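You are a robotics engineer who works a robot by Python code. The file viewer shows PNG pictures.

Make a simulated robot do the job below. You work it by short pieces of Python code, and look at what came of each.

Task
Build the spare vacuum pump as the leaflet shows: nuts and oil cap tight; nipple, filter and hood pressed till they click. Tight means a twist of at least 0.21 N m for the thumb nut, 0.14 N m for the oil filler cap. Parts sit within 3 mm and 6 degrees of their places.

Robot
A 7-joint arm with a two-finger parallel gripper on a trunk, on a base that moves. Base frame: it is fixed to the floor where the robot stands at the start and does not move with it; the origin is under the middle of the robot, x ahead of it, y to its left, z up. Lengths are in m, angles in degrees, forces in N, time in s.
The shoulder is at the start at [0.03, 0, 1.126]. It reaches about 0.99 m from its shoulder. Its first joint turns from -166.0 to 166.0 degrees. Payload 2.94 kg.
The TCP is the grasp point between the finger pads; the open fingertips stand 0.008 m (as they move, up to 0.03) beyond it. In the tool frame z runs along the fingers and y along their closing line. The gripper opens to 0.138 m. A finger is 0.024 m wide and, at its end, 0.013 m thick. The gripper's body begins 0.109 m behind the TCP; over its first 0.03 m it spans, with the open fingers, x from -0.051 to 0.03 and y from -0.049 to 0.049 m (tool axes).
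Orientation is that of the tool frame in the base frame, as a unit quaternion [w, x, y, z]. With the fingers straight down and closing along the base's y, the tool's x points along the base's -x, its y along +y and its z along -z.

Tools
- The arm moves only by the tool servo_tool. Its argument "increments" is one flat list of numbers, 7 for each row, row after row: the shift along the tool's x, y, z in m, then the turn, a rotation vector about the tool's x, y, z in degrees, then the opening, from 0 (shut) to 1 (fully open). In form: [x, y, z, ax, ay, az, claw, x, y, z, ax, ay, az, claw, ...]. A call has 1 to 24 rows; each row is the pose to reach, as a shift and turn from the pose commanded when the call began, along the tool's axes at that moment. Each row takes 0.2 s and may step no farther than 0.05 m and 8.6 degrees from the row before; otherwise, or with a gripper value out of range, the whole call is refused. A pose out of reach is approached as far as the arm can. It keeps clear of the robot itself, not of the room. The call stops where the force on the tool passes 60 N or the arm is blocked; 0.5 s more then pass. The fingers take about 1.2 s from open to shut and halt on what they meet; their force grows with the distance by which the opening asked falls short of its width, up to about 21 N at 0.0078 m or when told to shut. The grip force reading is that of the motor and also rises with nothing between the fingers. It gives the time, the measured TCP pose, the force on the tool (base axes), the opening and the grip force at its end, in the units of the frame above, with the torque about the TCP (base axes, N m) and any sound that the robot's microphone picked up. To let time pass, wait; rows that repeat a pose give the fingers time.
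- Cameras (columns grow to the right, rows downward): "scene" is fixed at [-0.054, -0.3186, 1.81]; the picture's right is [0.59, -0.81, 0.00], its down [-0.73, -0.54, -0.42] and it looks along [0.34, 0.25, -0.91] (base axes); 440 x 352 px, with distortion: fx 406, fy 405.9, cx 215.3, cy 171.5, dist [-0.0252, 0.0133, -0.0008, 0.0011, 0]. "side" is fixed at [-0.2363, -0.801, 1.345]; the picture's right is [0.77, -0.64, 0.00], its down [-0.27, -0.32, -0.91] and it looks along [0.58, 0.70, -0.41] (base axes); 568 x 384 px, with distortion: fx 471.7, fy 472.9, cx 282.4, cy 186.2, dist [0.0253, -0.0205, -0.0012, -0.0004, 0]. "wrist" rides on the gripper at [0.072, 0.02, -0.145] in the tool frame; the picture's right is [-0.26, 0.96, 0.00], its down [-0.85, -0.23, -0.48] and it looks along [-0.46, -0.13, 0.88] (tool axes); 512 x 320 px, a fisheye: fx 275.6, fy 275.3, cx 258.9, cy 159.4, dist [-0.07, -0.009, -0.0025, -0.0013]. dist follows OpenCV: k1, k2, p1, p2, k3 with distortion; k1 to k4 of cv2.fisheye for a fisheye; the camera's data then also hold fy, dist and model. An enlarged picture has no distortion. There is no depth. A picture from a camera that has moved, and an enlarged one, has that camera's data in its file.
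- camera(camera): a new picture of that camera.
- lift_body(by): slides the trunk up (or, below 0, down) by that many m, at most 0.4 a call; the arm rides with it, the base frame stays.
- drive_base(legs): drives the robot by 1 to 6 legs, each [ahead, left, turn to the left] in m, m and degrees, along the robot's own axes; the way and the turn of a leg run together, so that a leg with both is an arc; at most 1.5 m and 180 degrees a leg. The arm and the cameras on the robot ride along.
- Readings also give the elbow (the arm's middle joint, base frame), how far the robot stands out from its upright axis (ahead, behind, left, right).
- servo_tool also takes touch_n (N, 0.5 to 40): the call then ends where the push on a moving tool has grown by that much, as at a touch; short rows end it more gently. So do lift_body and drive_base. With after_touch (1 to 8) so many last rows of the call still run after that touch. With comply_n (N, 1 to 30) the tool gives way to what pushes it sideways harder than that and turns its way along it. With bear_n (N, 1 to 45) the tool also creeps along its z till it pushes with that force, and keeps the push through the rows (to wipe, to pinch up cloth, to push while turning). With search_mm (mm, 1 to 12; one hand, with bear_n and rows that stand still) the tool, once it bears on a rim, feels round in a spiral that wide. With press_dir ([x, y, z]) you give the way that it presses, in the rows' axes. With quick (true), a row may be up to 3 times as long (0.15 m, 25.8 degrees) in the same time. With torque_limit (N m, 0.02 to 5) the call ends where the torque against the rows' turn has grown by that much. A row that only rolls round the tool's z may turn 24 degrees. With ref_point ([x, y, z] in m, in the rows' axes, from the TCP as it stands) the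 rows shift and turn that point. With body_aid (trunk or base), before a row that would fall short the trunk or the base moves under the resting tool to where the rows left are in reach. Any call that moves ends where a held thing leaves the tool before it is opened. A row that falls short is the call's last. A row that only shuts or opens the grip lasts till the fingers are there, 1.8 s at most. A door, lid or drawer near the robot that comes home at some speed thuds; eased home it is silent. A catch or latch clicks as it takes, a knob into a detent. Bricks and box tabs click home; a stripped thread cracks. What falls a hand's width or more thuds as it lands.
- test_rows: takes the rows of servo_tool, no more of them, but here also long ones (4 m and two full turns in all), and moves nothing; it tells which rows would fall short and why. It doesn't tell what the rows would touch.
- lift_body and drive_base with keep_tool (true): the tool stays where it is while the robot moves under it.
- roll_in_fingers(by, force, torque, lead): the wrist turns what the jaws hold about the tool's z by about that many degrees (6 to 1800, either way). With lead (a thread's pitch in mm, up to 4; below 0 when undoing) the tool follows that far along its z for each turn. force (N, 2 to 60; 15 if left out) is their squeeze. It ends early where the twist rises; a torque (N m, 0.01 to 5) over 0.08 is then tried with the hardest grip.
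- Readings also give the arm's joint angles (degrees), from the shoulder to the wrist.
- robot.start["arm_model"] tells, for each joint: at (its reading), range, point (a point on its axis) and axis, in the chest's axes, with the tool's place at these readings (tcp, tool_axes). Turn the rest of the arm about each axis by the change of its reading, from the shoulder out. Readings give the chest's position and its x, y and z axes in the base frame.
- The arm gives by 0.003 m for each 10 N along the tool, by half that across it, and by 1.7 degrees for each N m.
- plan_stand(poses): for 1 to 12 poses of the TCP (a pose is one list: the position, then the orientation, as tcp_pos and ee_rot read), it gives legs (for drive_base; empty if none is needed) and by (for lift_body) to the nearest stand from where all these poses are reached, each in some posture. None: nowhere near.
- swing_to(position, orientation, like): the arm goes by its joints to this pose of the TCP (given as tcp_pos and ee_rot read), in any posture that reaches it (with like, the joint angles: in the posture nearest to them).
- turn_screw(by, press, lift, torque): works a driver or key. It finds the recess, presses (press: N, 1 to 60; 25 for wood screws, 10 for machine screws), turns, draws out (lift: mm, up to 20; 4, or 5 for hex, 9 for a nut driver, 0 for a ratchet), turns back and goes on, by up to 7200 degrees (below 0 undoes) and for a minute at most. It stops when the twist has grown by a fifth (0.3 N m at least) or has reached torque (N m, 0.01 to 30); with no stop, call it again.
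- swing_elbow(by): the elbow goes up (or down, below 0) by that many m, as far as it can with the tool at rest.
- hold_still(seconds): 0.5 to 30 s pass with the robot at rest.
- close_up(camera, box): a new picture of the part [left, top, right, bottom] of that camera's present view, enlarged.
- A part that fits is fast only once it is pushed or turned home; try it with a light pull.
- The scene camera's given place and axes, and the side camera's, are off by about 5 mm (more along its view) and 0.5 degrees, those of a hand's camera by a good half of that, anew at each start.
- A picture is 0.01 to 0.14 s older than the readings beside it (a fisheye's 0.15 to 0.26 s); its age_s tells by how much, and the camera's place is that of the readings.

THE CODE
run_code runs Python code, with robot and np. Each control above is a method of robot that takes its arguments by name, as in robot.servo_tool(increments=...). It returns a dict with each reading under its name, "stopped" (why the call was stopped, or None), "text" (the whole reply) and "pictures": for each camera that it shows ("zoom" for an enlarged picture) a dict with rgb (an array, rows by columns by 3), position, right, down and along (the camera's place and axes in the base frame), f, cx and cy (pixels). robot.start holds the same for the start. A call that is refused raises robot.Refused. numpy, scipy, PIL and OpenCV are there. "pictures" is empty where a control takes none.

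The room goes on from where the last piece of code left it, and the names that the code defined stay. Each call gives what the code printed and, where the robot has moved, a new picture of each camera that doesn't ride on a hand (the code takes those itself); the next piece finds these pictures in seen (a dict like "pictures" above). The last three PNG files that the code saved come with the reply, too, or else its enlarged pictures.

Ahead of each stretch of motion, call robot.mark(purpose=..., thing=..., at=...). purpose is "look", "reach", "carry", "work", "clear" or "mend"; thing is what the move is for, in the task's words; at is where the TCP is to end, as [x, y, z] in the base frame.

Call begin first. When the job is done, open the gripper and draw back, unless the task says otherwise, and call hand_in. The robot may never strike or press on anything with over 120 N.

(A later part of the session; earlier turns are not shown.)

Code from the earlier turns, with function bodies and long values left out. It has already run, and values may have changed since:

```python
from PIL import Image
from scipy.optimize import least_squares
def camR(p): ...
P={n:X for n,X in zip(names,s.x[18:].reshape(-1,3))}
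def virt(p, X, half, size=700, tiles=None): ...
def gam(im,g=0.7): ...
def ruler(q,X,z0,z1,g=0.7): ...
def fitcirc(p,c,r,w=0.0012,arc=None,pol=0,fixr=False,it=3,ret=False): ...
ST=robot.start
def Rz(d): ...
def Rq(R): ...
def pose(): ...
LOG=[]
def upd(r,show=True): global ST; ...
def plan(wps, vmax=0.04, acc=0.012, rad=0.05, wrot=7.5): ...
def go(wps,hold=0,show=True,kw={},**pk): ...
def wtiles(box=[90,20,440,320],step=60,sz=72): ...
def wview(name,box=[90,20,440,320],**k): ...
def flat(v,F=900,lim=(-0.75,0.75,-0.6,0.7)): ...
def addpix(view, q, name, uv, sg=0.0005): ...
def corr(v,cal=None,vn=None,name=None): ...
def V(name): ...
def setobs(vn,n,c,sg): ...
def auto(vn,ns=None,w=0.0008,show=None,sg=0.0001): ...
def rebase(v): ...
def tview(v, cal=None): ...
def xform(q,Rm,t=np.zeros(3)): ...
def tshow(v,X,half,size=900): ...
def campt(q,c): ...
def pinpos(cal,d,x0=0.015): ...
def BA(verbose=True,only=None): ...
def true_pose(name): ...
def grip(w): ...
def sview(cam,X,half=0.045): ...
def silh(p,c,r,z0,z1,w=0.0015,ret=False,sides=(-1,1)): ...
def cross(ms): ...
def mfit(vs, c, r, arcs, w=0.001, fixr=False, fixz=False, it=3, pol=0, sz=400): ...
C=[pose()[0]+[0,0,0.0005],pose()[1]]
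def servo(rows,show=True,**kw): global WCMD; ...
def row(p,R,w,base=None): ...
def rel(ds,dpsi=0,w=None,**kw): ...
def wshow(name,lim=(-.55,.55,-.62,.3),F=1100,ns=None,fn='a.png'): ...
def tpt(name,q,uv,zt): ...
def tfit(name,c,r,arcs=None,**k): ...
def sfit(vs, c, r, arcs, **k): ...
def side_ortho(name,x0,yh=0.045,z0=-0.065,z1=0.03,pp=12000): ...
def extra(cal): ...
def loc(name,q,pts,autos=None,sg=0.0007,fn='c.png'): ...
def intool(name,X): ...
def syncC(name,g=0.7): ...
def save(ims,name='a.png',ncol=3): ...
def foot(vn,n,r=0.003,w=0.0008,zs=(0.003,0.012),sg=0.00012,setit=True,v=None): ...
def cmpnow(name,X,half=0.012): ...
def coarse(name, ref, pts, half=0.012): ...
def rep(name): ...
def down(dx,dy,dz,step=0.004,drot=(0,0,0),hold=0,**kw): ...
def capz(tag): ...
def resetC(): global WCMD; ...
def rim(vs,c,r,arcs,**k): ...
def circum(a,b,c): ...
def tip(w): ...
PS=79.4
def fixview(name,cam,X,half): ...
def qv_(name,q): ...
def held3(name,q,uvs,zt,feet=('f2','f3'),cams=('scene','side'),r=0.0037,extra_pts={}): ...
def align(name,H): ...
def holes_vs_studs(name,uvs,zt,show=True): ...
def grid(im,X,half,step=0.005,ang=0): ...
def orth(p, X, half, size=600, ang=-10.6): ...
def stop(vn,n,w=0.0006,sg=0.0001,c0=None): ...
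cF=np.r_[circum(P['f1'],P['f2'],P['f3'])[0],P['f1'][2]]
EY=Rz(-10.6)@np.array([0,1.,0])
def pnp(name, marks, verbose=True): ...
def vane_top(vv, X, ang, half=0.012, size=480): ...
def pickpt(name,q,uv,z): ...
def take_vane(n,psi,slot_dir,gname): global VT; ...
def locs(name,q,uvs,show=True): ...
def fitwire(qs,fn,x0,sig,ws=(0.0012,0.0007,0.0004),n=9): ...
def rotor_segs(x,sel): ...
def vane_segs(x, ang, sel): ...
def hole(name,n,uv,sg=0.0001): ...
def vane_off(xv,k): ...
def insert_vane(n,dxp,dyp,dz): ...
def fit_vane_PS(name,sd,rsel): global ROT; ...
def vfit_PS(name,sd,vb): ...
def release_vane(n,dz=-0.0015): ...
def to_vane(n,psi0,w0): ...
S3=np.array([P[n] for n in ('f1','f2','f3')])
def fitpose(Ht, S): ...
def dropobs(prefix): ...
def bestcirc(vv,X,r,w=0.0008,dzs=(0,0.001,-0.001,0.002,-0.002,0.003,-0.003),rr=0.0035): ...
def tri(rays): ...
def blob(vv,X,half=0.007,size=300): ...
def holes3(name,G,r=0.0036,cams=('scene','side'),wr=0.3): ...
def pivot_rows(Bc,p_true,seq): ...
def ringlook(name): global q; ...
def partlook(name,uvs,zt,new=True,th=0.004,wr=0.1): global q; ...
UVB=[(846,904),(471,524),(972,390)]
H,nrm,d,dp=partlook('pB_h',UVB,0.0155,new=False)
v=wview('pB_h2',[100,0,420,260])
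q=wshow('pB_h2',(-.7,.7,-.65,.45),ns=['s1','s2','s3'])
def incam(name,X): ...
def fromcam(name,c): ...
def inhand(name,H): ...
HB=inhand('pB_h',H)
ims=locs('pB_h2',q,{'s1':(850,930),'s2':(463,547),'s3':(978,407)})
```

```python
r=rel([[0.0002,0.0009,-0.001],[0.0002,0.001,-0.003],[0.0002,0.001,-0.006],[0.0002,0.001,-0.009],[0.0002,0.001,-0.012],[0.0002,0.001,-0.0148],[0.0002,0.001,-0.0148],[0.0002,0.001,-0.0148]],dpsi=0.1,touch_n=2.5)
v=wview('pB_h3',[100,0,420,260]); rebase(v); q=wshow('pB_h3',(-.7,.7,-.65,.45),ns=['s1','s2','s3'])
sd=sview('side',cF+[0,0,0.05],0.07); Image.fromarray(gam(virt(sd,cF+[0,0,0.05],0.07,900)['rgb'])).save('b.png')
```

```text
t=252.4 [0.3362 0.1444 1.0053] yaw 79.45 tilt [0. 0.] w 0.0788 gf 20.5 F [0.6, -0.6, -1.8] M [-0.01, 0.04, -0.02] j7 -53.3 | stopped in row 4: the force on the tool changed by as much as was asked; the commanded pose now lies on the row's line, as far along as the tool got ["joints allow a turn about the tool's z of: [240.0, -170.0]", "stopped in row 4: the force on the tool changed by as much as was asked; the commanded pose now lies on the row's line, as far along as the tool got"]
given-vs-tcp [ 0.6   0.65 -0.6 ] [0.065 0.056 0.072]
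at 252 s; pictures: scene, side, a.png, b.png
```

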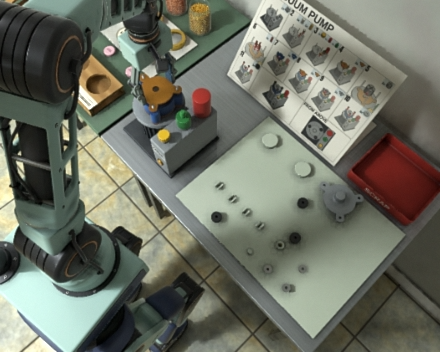

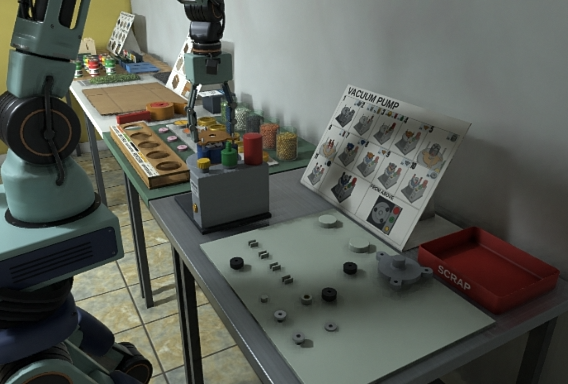

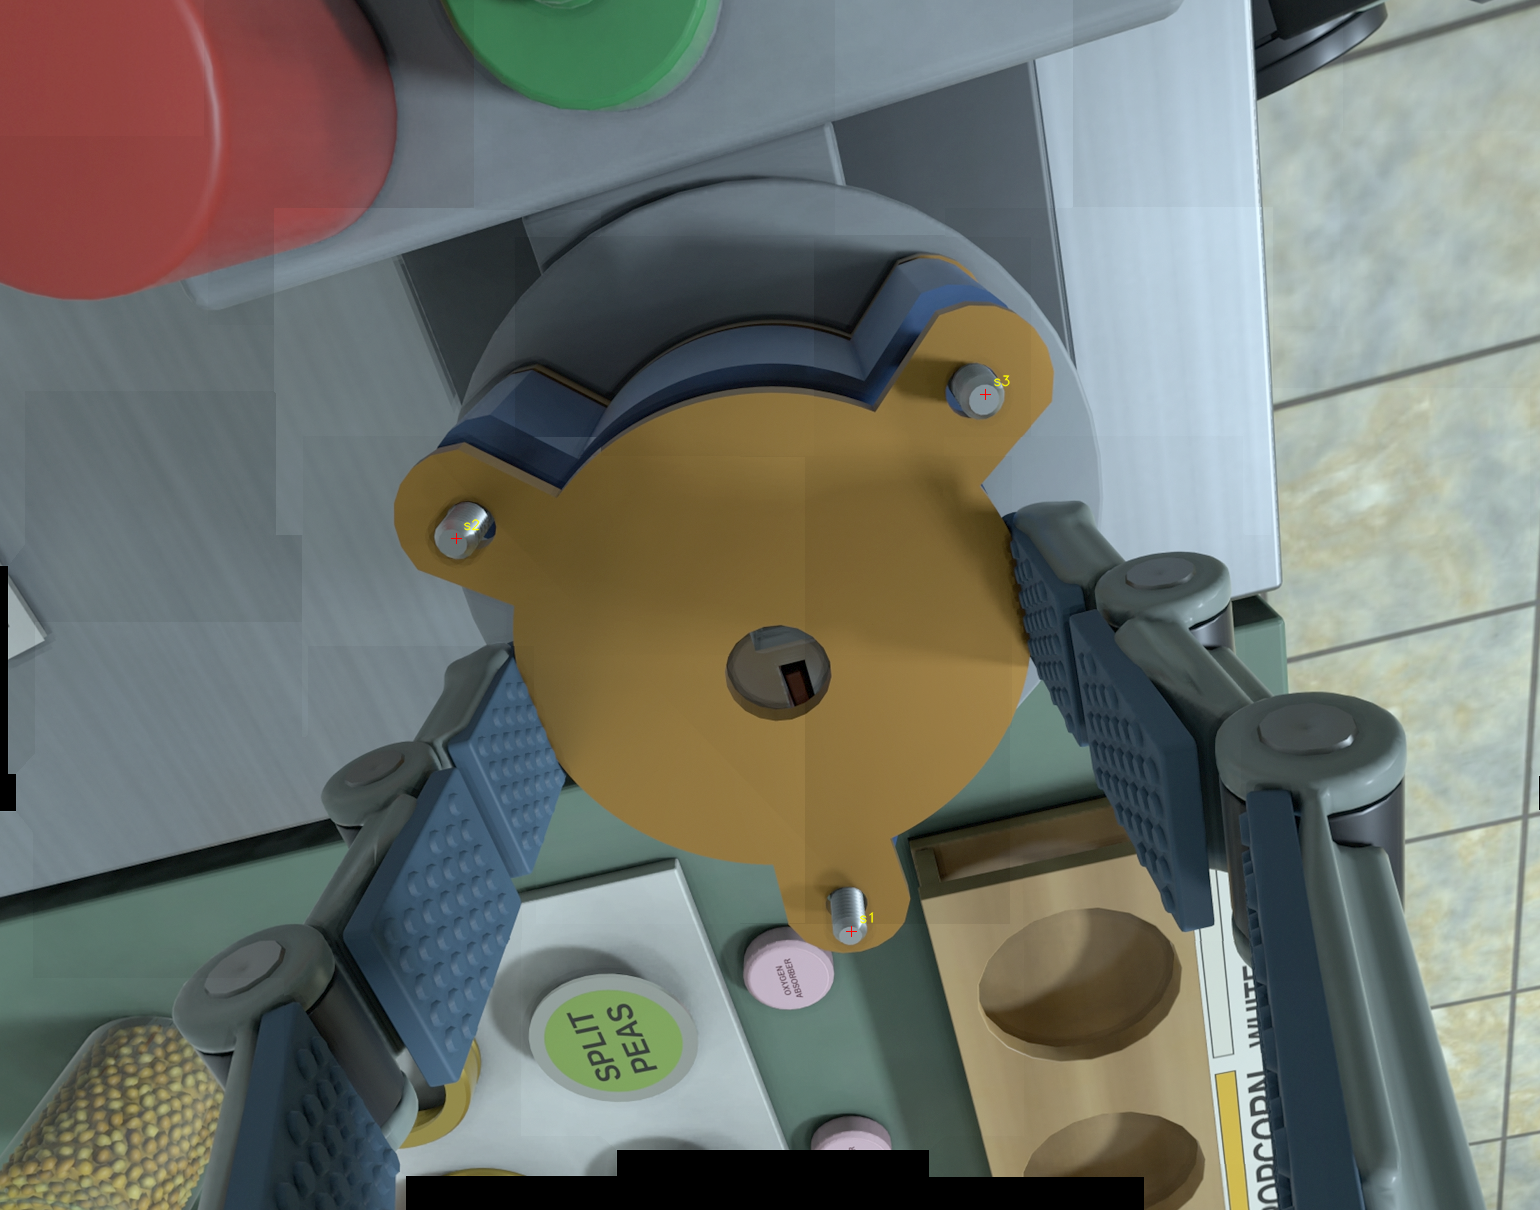

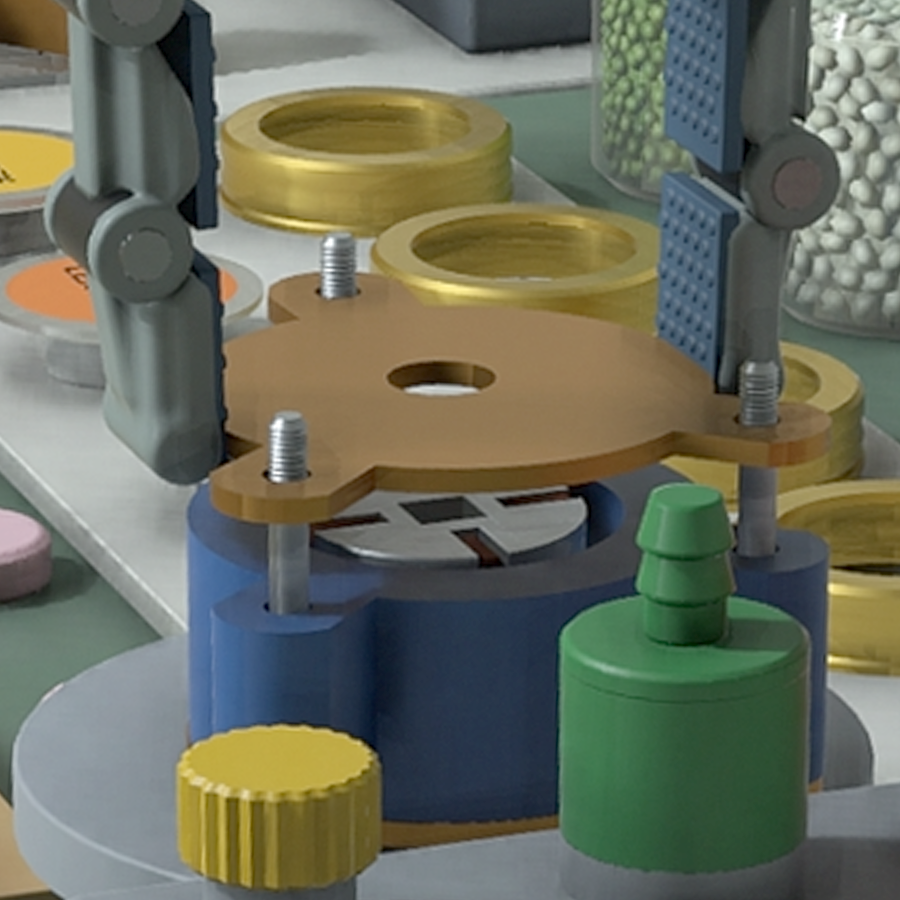

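```python
ims=locs('pB_h3',q,{'s1':(851,934),'s2':(454,545),'s3':(983,400)}); save(ims,'c.png',3)
align('pB_h3',fromcam('pB_h3',HB))
for L in LOG[-4:]: print(L['tcp_pos'],L['joint angles'],L.get('trunk travel'))
```

```text
pnp pB_h3 [-0.49 -0.41 -0.59] [-0.    0.   -0.01] res [[-0.01, -0.01], [0.33, 0.02], [0.0, -0.0]]
true [0.3357 0.144  1.0047] yaw 79.44 tilt [-0. -0.] true-C [-0.49 -0.41 -0.59] [-0.    0.   -0.01]
holes [[0.3445 0.1933 0.9904]
 [0.3662 0.1037 0.9901]
 [0.2916 0.118  0.9903]] hole->stud mm [[-0.29, -0.53], [-0.05, -0.48], [-0.09, -0.69]]
shift mm [-0.16 -0.56] dpsi 0.16 part up-vector tilt [ 0.08 -0.16]
[0.4473, -0.244, 0.8459] [29.7, 49.7, 6.8, 84.1, -7.1, 46.5, -99.9] None
[0.3349, 0.1441, 1.0258] [-0.7, 15.1, 21.7, 109.9, -6.6, 56.1, -54.2] None
[0.3349, 0.1422, 1.0087] [-0.9, 16.6, 21.4, 111.3, -7.4, 53.3, -53.7] None
[0.3362, 0.1444, 1.0053] [-1.1, 17.0, 21.3, 111.3, -7.6, 53.0, -53.3] None
at 252 s; pictures: c.png
```

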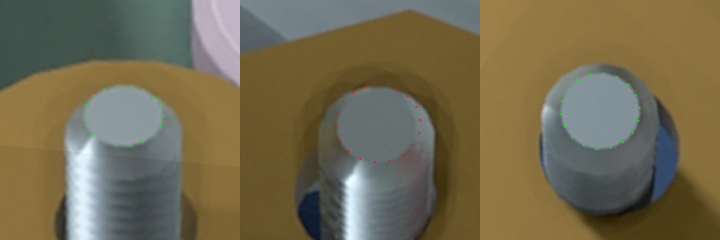

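```python
dd=np.array([-0.0002,-0.0005,0])
r=rel([dd*min(1,(i+1)/4) for i in range(8)],bear_n=2)
sd=sview('side',cF+[0,0,0.05],0.07); Image.fromarray(gam(virt(sd,cF+[0,0,0.05],0.07,900)['rgb'])).save('b.png')
```

```text
t=254.3 [0.3351 0.1439 0.9991] yaw 79.45 tilt [0. 0.] w 0.0788 gf 21.0 F [0.5, -0.2, -1.7] M [-0.03, 0.01, 0.05] j7 -53.2 | None ['mean force: [-0.22, -0.12, -1.86]', "joints allow a turn about the tool's z of: [240.0, -170.0]"]
at 254 s; pictures: scene, side, b.png
```

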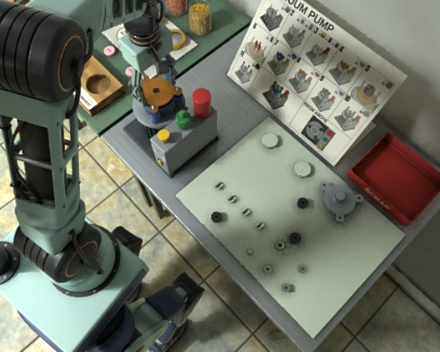

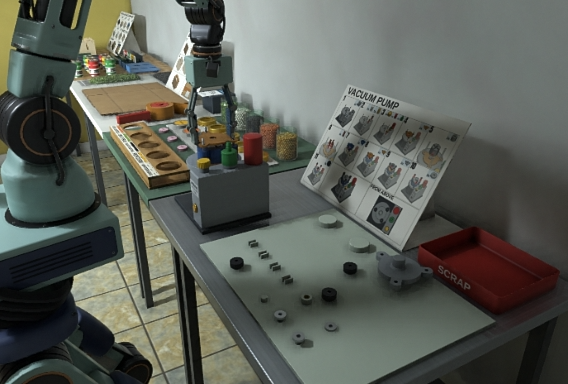

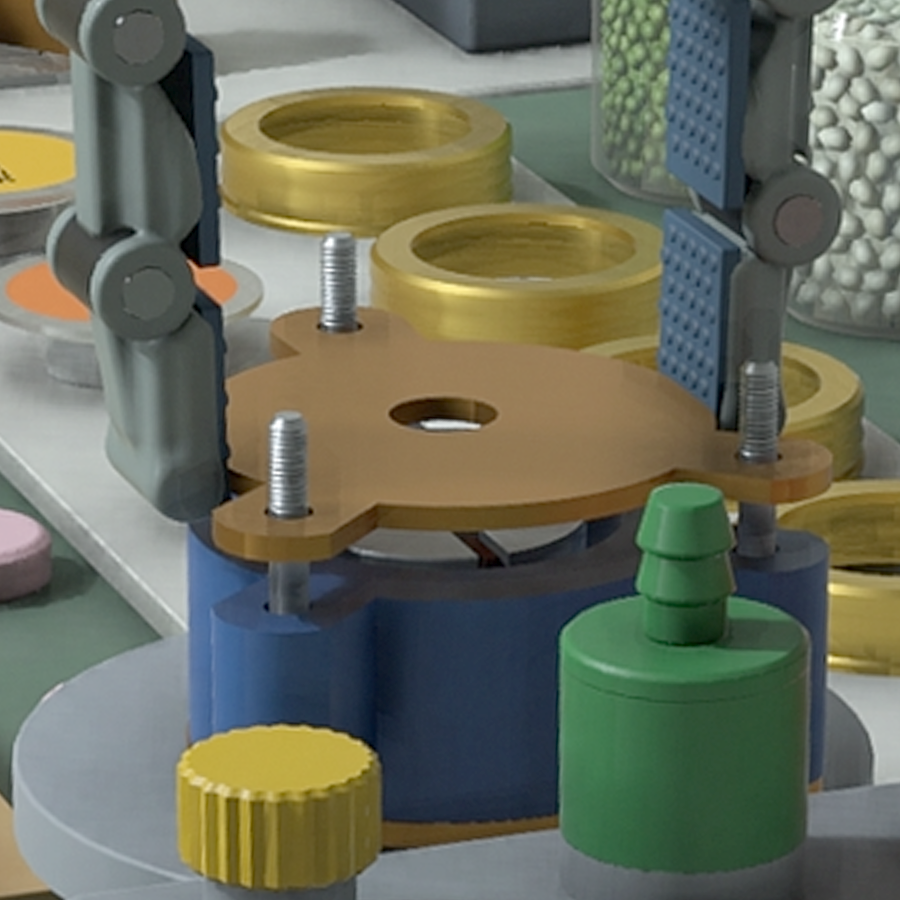

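```python
r=down(0,0,-0.010,step=0.0035,touch_n=3)
sd=sview('side',cF+[0,0,0.05],0.07); Image.fromarray(gam(virt(sd,cF+[0,0,0.05],0.07,900)['rgb'])).save('b.png')
```

```text
t=255.7 [0.335  0.1432 0.9928] yaw 79.45 tilt [0. 0.] w 0.0788 gf 21.6 F [0.3, 0.3, -2.1] M [0.01, 0.03, 0.01] j7 -53.0 | stopped in row 3: the force on the tool changed by as much as was asked; the commanded pose now lies on the row's line, as far along as the tool got ["joints allow a turn about the tool's z of: [240.0, -160.0]", "stopped in row 3: the force on the tool changed by as much as was asked; the commanded pose now lies on the row's line, as far along as the tool got"]
at 256 s; pictures: scene, side, b.png
```

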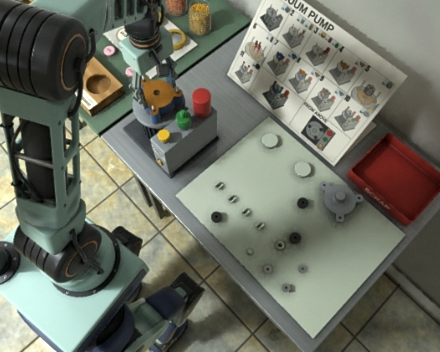

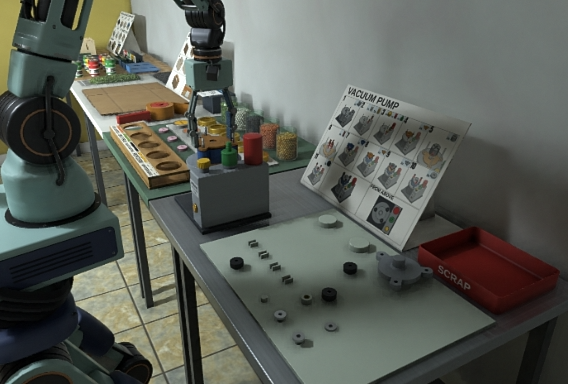

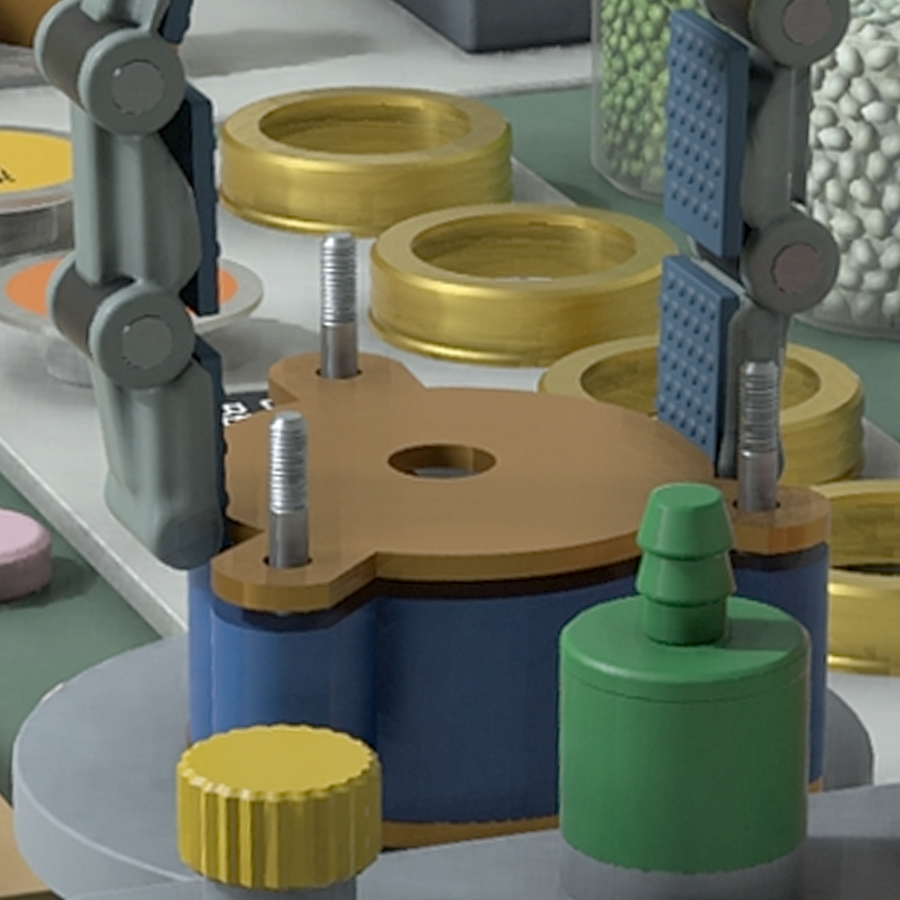

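```python
robot.mark(purpose='clear',thing='upper wear plate',at=[0.335,0.143,1.06])
grip(0.088)
cC=np.r_[circum(P['cv1'],P['cv2'],P['cv3'])[0],P['cv1'][2]]; print(cC,[float(np.degrees(np.arctan2(*(P[n][:2]-cC[:2])[::-1]))) for n in ('cv1','cv2','cv3')])
sc=sview('scene',cC,0.075); sd=sview('side',cC,0.075); sp=sview('side',cF+[0,0,0.05],0.07)
save([gam(virt(sc,cC+[0,0,.01],0.07,660)['rgb']),ruler(virt(sd,cC+[0,0,.01],0.07,660),cC,0.81,0.87),gam(virt(sp,cF+[0,0,0.05],0.07,660)['rgb'])],'a.png',3)
save([gam(virt(sc,cC+[0,0,.012],0.03,900)['rgb']),ruler(virt(sd,cC+[0,0,.012],0.03,900),cC,0.82,0.87)],'b.png',2)
```

```text
t=256.2 [0.3351 0.1433 0.9929] yaw 79.45 tilt [0. 0.] w 0.0883 gf 0.1 F [0.3, 1.3, -0.1] M [-0.01, 0.03, -0.01] j7 -53.0 | None ['mean force: [-0.09, -0.12, -0.64]', "joints allow a turn about the tool's z of: [240.0, -160.0]"]
[ 0.4261 -0.3621  0.836 ] [79.30650918754898, -51.92650339190227, -149.27943249935254]
at 256 s; pictures: scene, side, a.png, b.png
```

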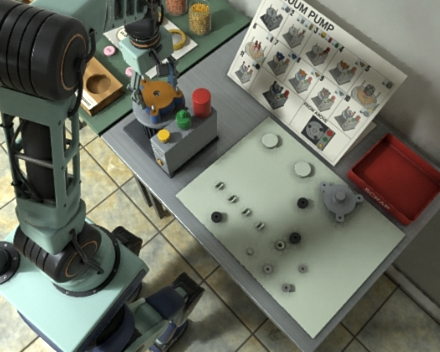

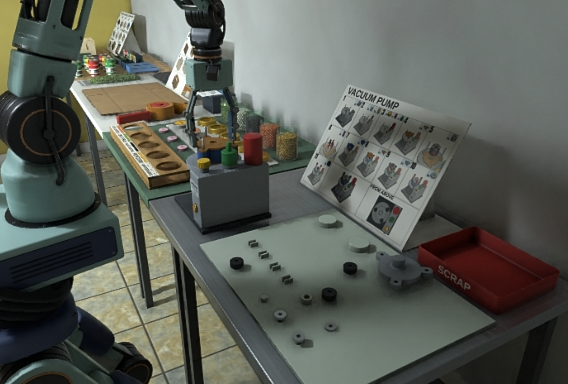

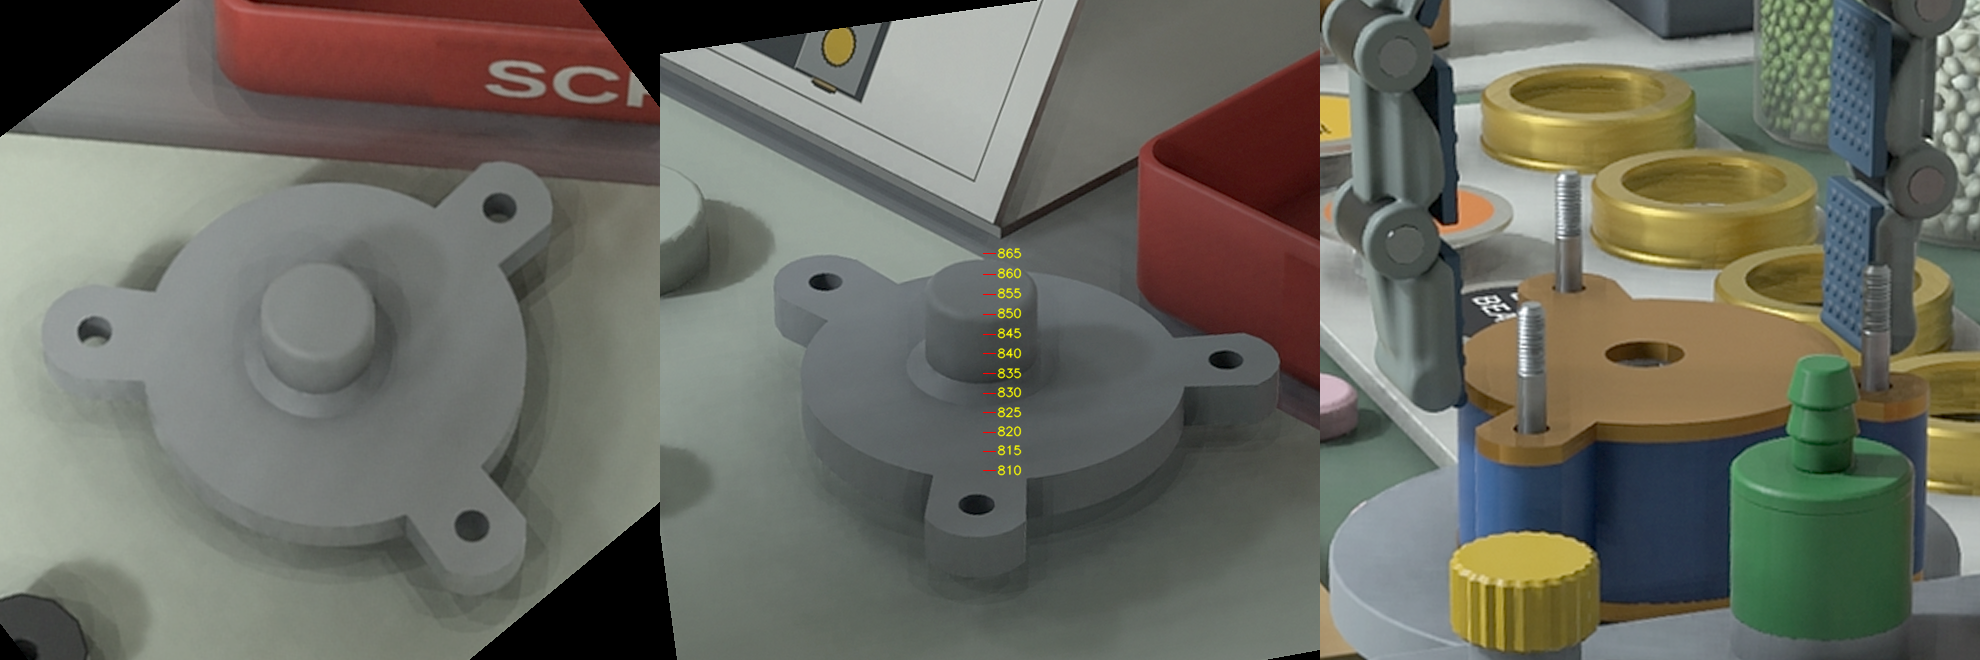

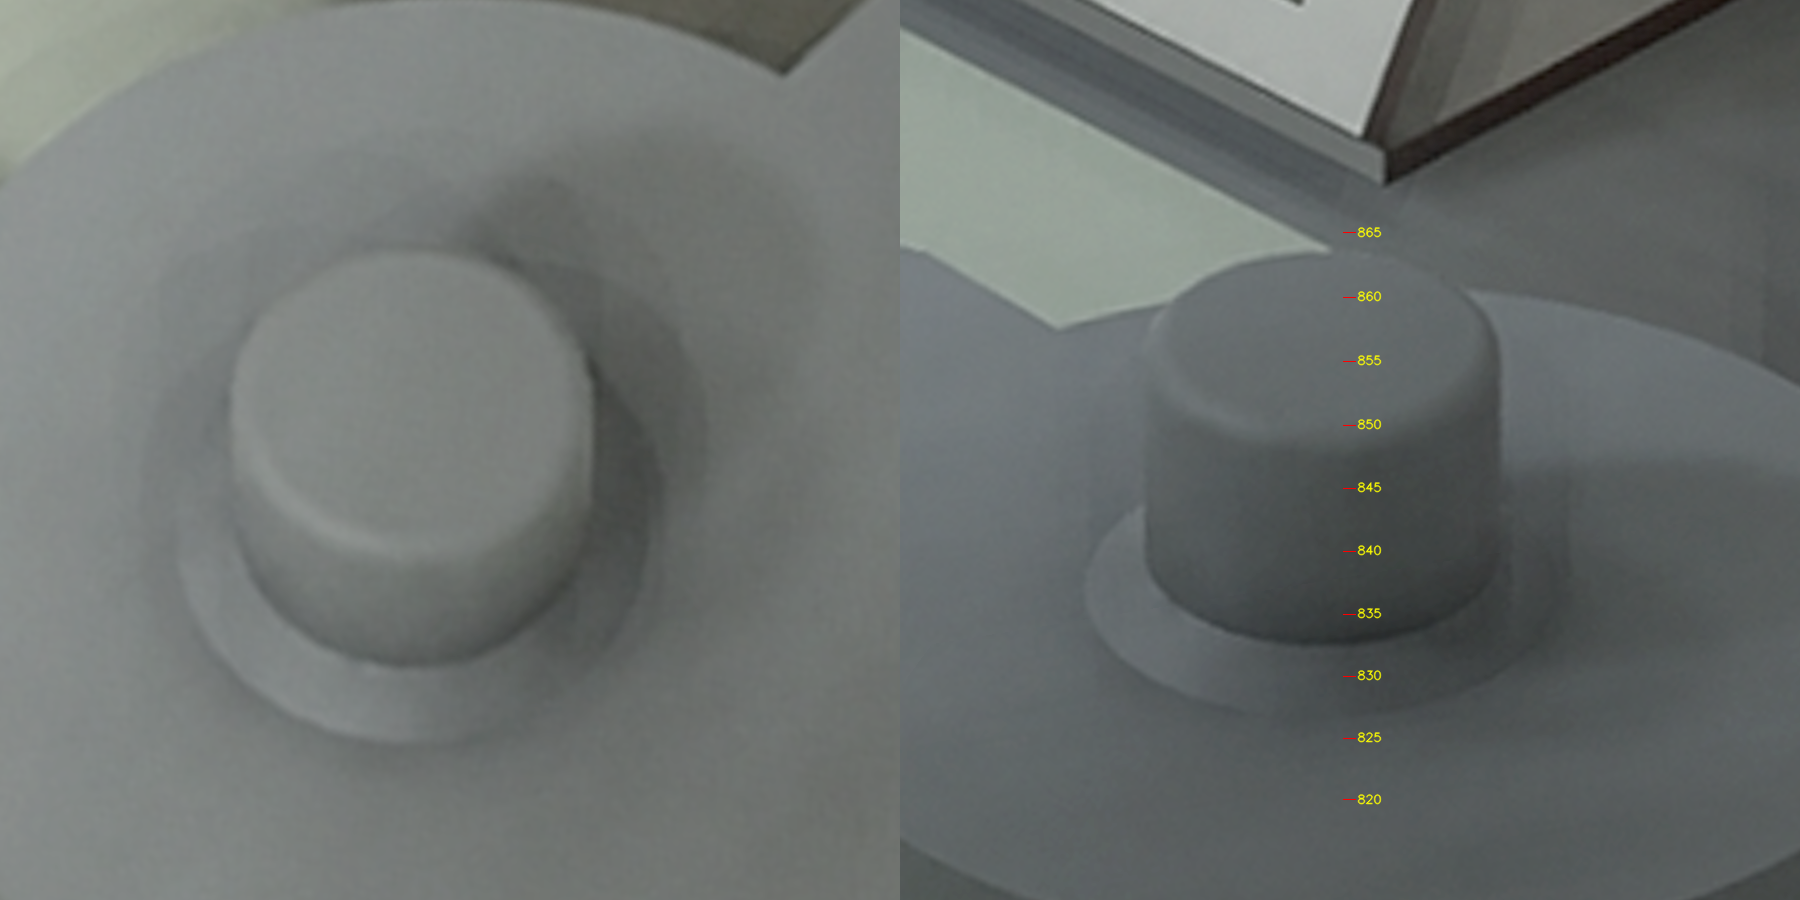

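```python
resetC(); WCMD=0.088
b=cC+EY*0.0025; zc=0.8652; p=C[0].copy()
robot.mark(purpose='reach',thing='cover',at=[float(b[0]),float(b[1]),zc])
go([([p[0],p[1],1.07],PS,0.088),([0.40,-0.17,1.05],None,None),([b[0]-0.0008,b[1]+0.001,0.94],PS,0.04),([b[0]-0.0008,b[1]+0.001,zc+0.0005],PS,0.04)],rad=0.04,hold=2)
v=wview('cv_g',[100,0,420,260]); rebase(v); q=wshow('cv_g',(-.7,.7,-.65,.45),ns=['cv1','cv2','cv3','nut2'])
sd=sview('side',b,0.07); Image.fromarray(gam(virt(sd,b,0.06,900)['rgb'])).save('b.png')
```

```text
t=260.7 [ 0.4261 -0.3591  0.8623] yaw 79.54 tilt [ 0.07 -0.09] w 0.0395 gf 0.0 F [0.0, 0.1, 0.5] M [-0.01, -0.02, 0.01] j7 -112.2 | None ['mean force: [-0.17, -0.23, -0.28]', "joints allow a turn about the tool's z of: [320.0, -80.0]"]
   meas-cmd [ 0.32 -0.45 -3.4 ] [-0.09 -0.07  0.14]
given-vs-tcp [-0.42  0.48 -0.66] [ 0.061 -0.049  0.276]
at 261 s; pictures: scene, side, a.png, b.png
```

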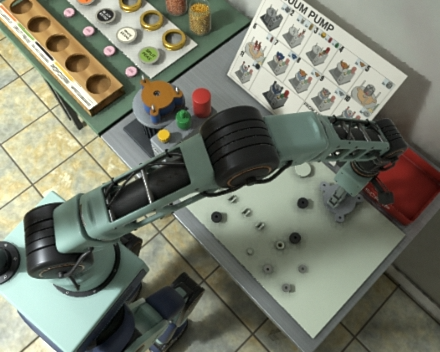

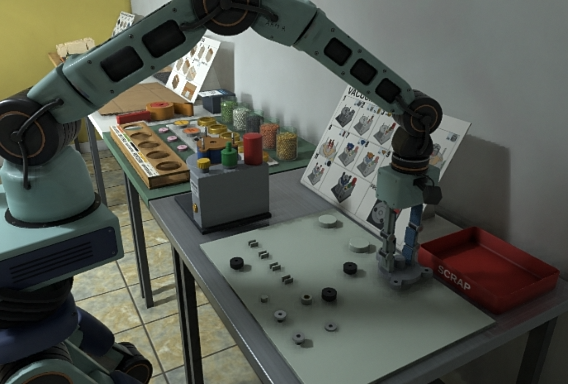

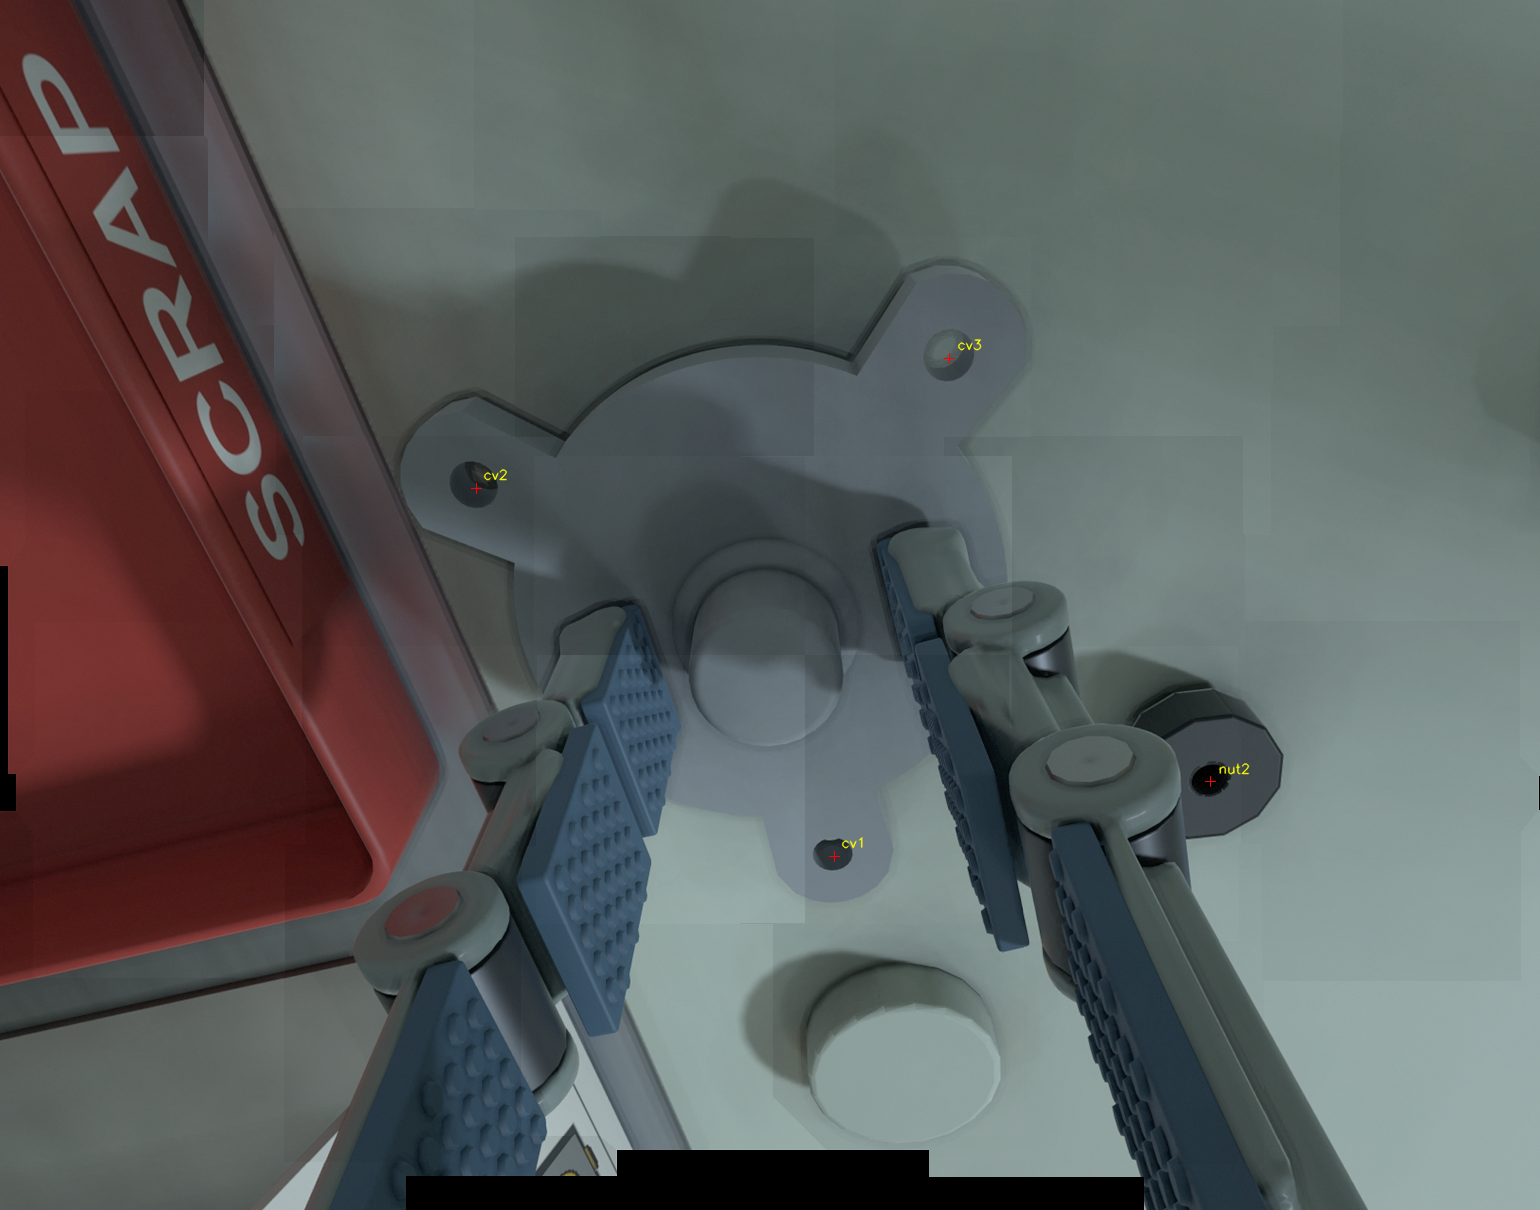

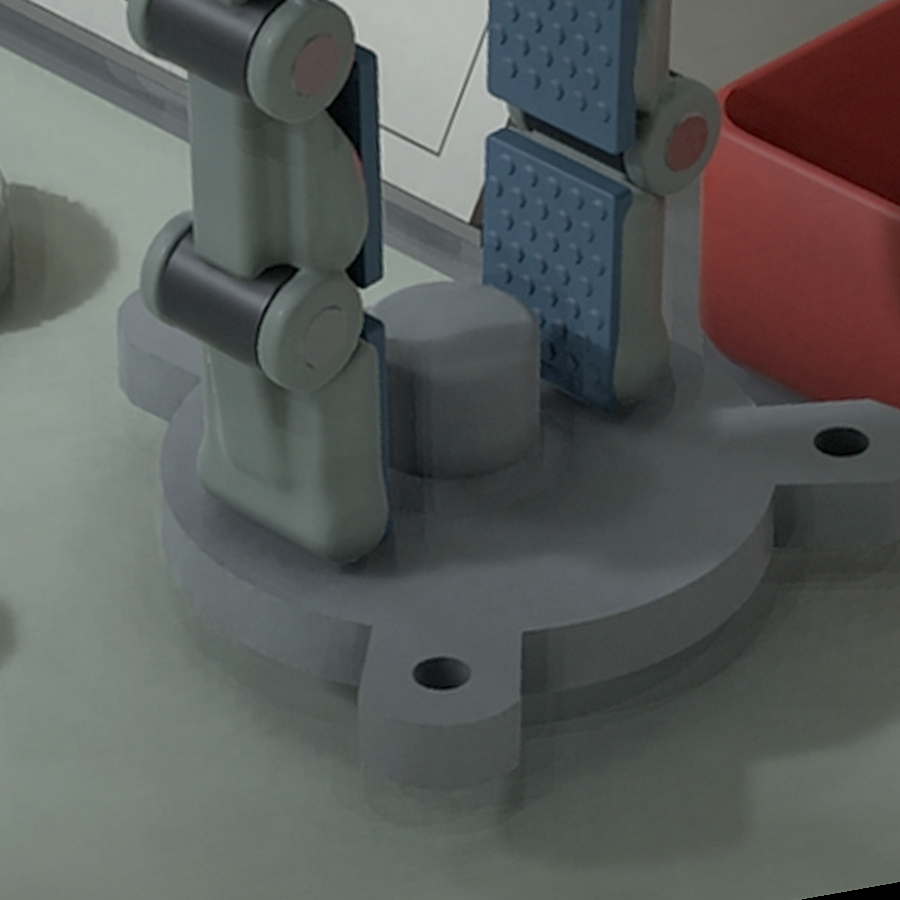

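```python
pnp('cv_g',[hole('cv_g',n,uv) for n,uv in (('cv1',(832,854)),('cv2',(474,484)),('cv3',(948,355)))])
p,R=rep('cv_g')
for n in ('cv1','cv2','cv3'): print(n,np.round(1000*intool('cv_g',P[n]),2))
print(1000*intool('cv_g',b))
```

```text
cv1 7.42 0.02
cv2 7.49 0.01
cv3 7.52 0.01
pnp cv_g [-0.03  0.59 -0.19] [ 0.03 -0.01  0.05] res [[-0.0, 0.03], [0.06, 0.03], [-0.05, -0.05]]
true [ 0.4261 -0.3585  0.8621] yaw 79.59 tilt [ 0.09 -0.05] true-C [ 0.18  0.3  -2.4 ] [-0.03 -0.06  0.15]
cv1 [-47.11  -0.91  26.04]
cv2 [ 37.07 -38.56  26.16]
cv3 [36.82 37.48 26.1 ]
[ 1.015  -0.6653 26.0691]
at 261 s; pictures: none, as the robot has not moved
```

```python
syncC('cv_g',0.7)
d=R@np.array([0.0006,-0.0007,-0.0020])
rel([d*0.6,d],w=[0.036,0.032]); grip(0)
if 0.02<ST['gripper_width']<0.027:
    zt=pose()[0][2]-0.836; print(zt)
    tg=cF+EY*0.0025; zh=0.9997+zt+0.010+0.007; p=C[0].copy()
    robot.mark(purpose='carry',thing='cover',at=[float(tg[0]),float(tg[1]),float(0.9835+zt)])
    go([([p[0],p[1],0.92],PS,0),([p[0]-0.035,p[1]+0.15,1.085],None,0),([tg[0]+0.015,tg[1]-0.05,1.085],None,0),([tg[0],tg[1]-0.0005,1.072],PS,0),([tg[0],tg[1]-0.0005,zh],PS,0)],rad=0.05,hold=2)
    v=wview('cv_h',[100,0,420,260]); rebase(v); q=wshow('cv_h',(-.7,.7,-.65,.45),ns=['s1','s2','s3'])
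    sd=sview('side',cF+[0,0,0.07],0.07); Image.fromarray(gam(virt(sd,cF+[0,0,0.07],0.07,900)['rgb'])).save('b.png')
```

```text
t=261.5 [ 0.4284 -0.3594  0.865 ] yaw 79.54 tilt [0.09 0.07] w 0.0317 gf 0.1 F [0.1, -1.0, 0.7] M [0.0, -0.03, 0.02] j7 -112.2 | None ["joints allow a turn about the tool's z of: [320.0, -80.0]"]
t=262.0 [ 0.4283 -0.3593  0.8649] yaw 79.54 tilt [0. 0.] w 0.0239 gf 20.5 F [-0.3, -0.1, 0.4] M [-0.03, -0.02, -0.01] j7 -112.2 | None ['mean force: [-0.2, 0.13, 0.21]', "joints allow a turn about the tool's z of: [320.0, -80.0]"]
0.028900000000000037
t=266.5 [0.3348 0.1448 1.0486] yaw 79.54 tilt [0. 0.] w 0.0239 gf 21.0 F [-1.2, 0.3, -1.6] M [0.05, -0.01, 0.0] j7 -54.6 | None ['mean force: [-0.18, -0.12, -2.06]', "joints allow a turn about the tool's z of: [230.0, -170.0]"]
given-vs-tcp [ 2.5 -0.6  1. ] [ 0.018 -0.091  0.211]
at 267 s; pictures: scene, side, a.png, b.png
```

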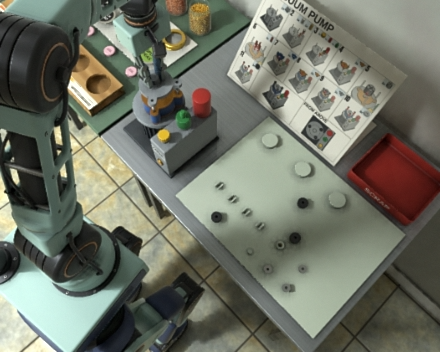

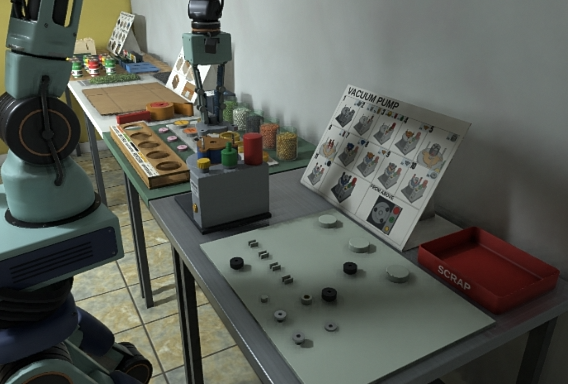

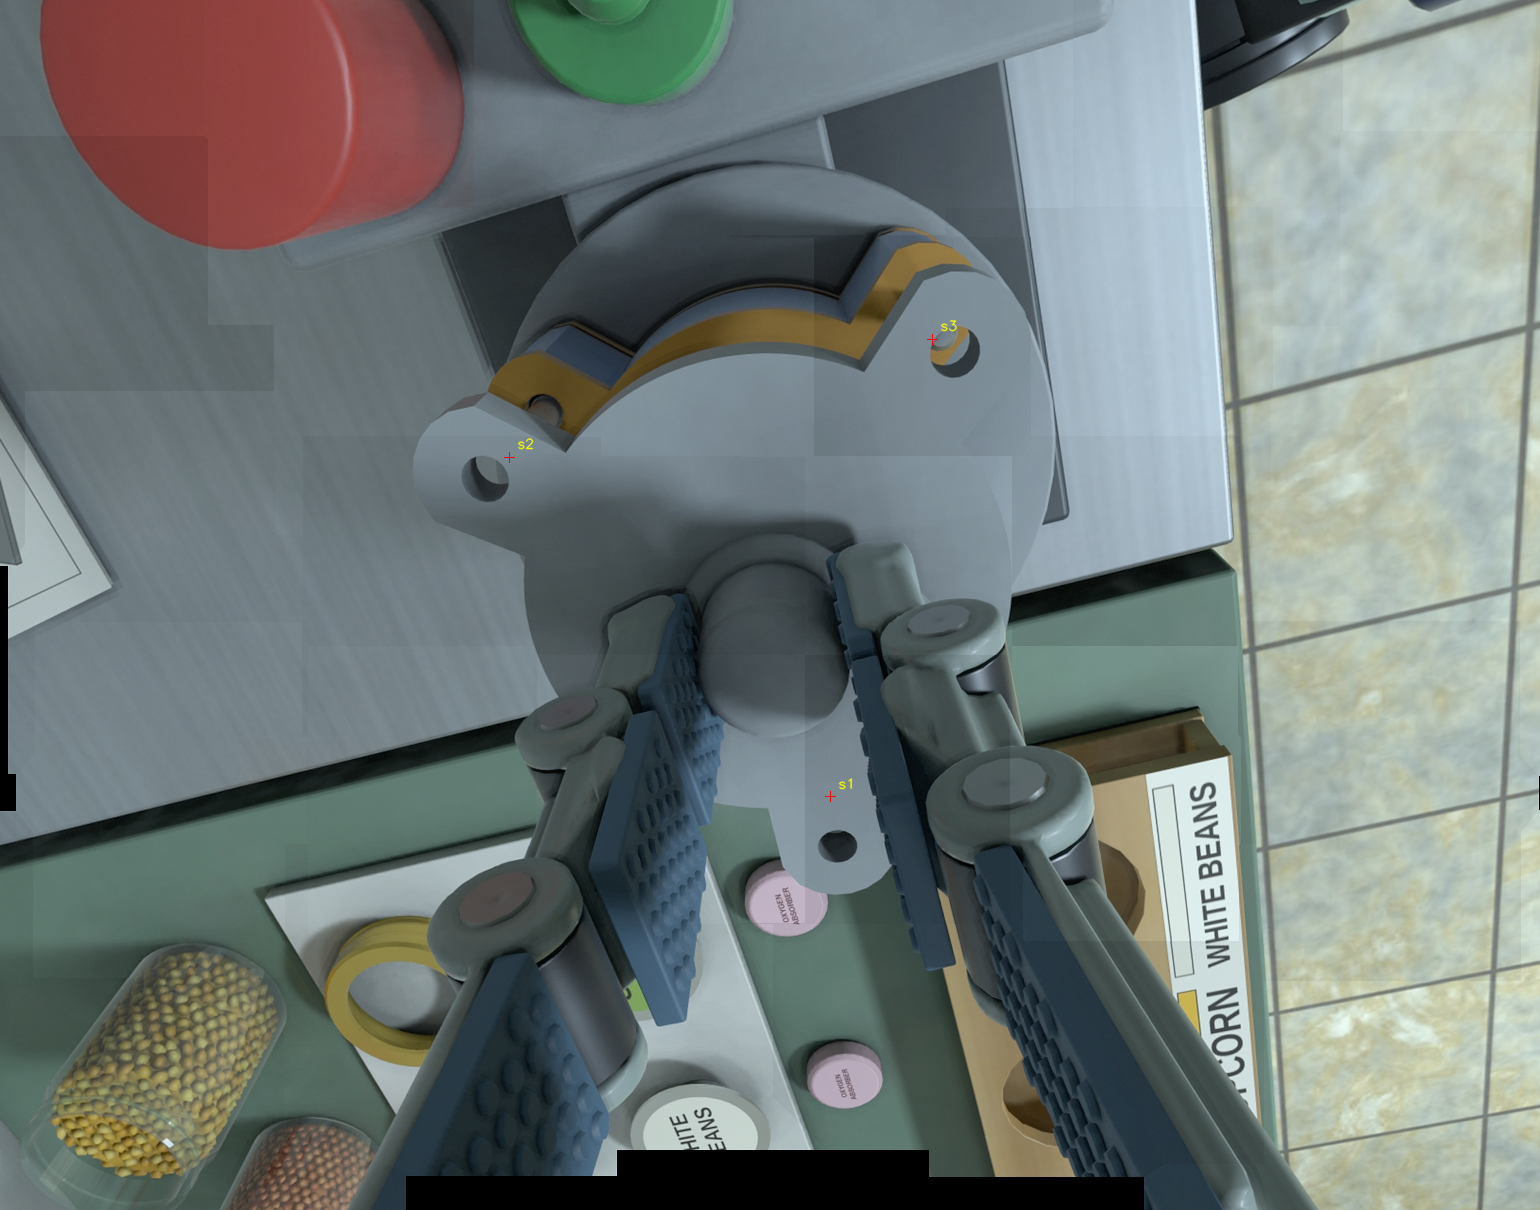

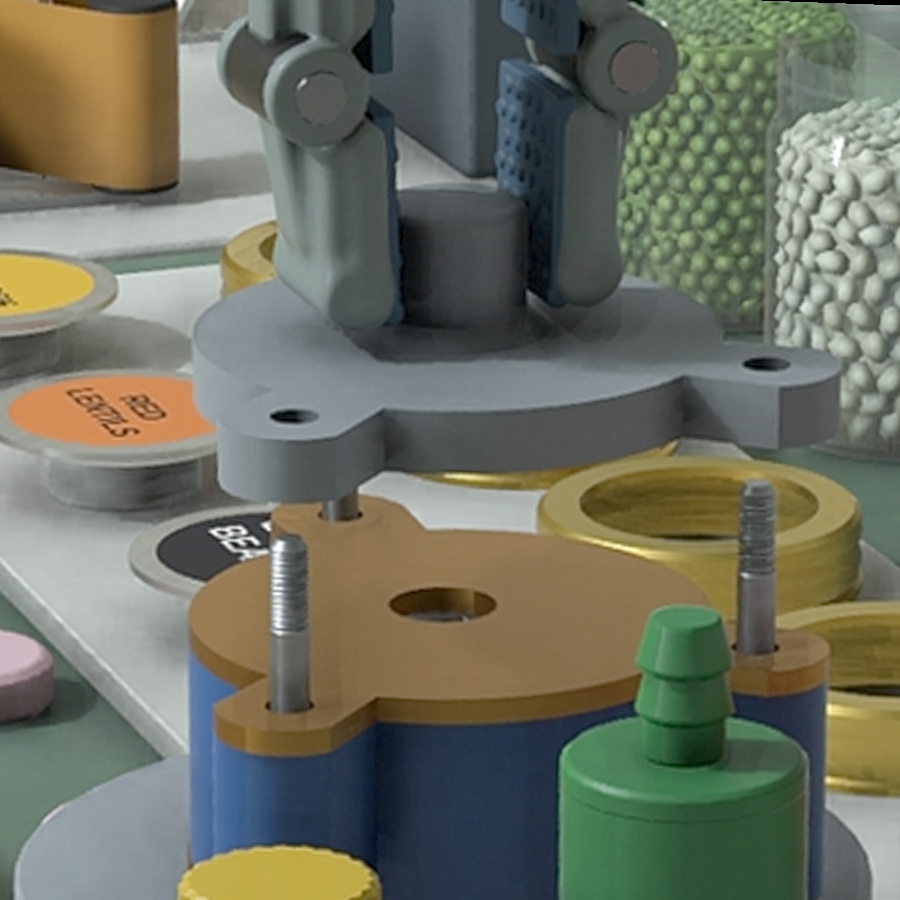

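```python
name='cv_h'; UVC=[(837,846),(485,479),(954,352)]
p,R=true_pose(name); G=np.array([p+R@tpt(name,q,uv,0.029) for uv in UVC])
for cam in ('scene','side'): fixview(name+cam,cam,np.mean(G,0),0.062)
H23=holes3(name,G[1:],wr=0.02)
HC=inhand(name,G); print(fromcam(name,HC))
# shift the wrist pose so that holes 2,3 agree with the fixed cameras
Hw=fromcam(name,HC); off=(H23-Hw[1:]); print('off',np.round(off*1000,2))
a=Hw[2]-Hw[1]; b_=H23[1]-H23[0]; dth=np.degrees(np.arctan2(a[0]*b_[1]-a[1]*b_[0],a[:2]@b_[:2])); print(dth)
Hc=(Hw-Hw[1:].mean(0))@Rz(dth).T+H23.mean(0)
d,dp=align(name,Hc)
```

```text
[ 366.42  101.6  1019.27] [1.33, 0.02, 0.01]
[ 291.72  115.9  1019.11] [1.74, 0.09, 0.12]
depth change [-0.76 -0.63 -0.22]
[[0.3432 0.1913 1.0202]
 [0.3647 0.1016 1.0202]
 [0.2901 0.1161 1.0198]]
off [[ 1.72 -0.03 -0.9 ]
 [ 1.66 -0.18 -0.7 ]]
0.12308373254898189
true [0.3348 0.1448 1.0486] yaw 79.54 tilt [0. 0.] true-C [-0.71 -0.15  3.  ] [-0.   -0.    0.14]
holes [[0.3447 0.1912 1.0194]
 [0.3664 0.1016 1.0194]
 [0.2917 0.1159 1.019 ]] hole->stud mm [[-0.49, 1.56], [-0.21, 1.62], [-0.25, 1.37]]
shift mm [-0.34  1.52] dpsi 0.18 part up-vector tilt [-0.29 -0.11]
at 267 s; pictures: c.png
```

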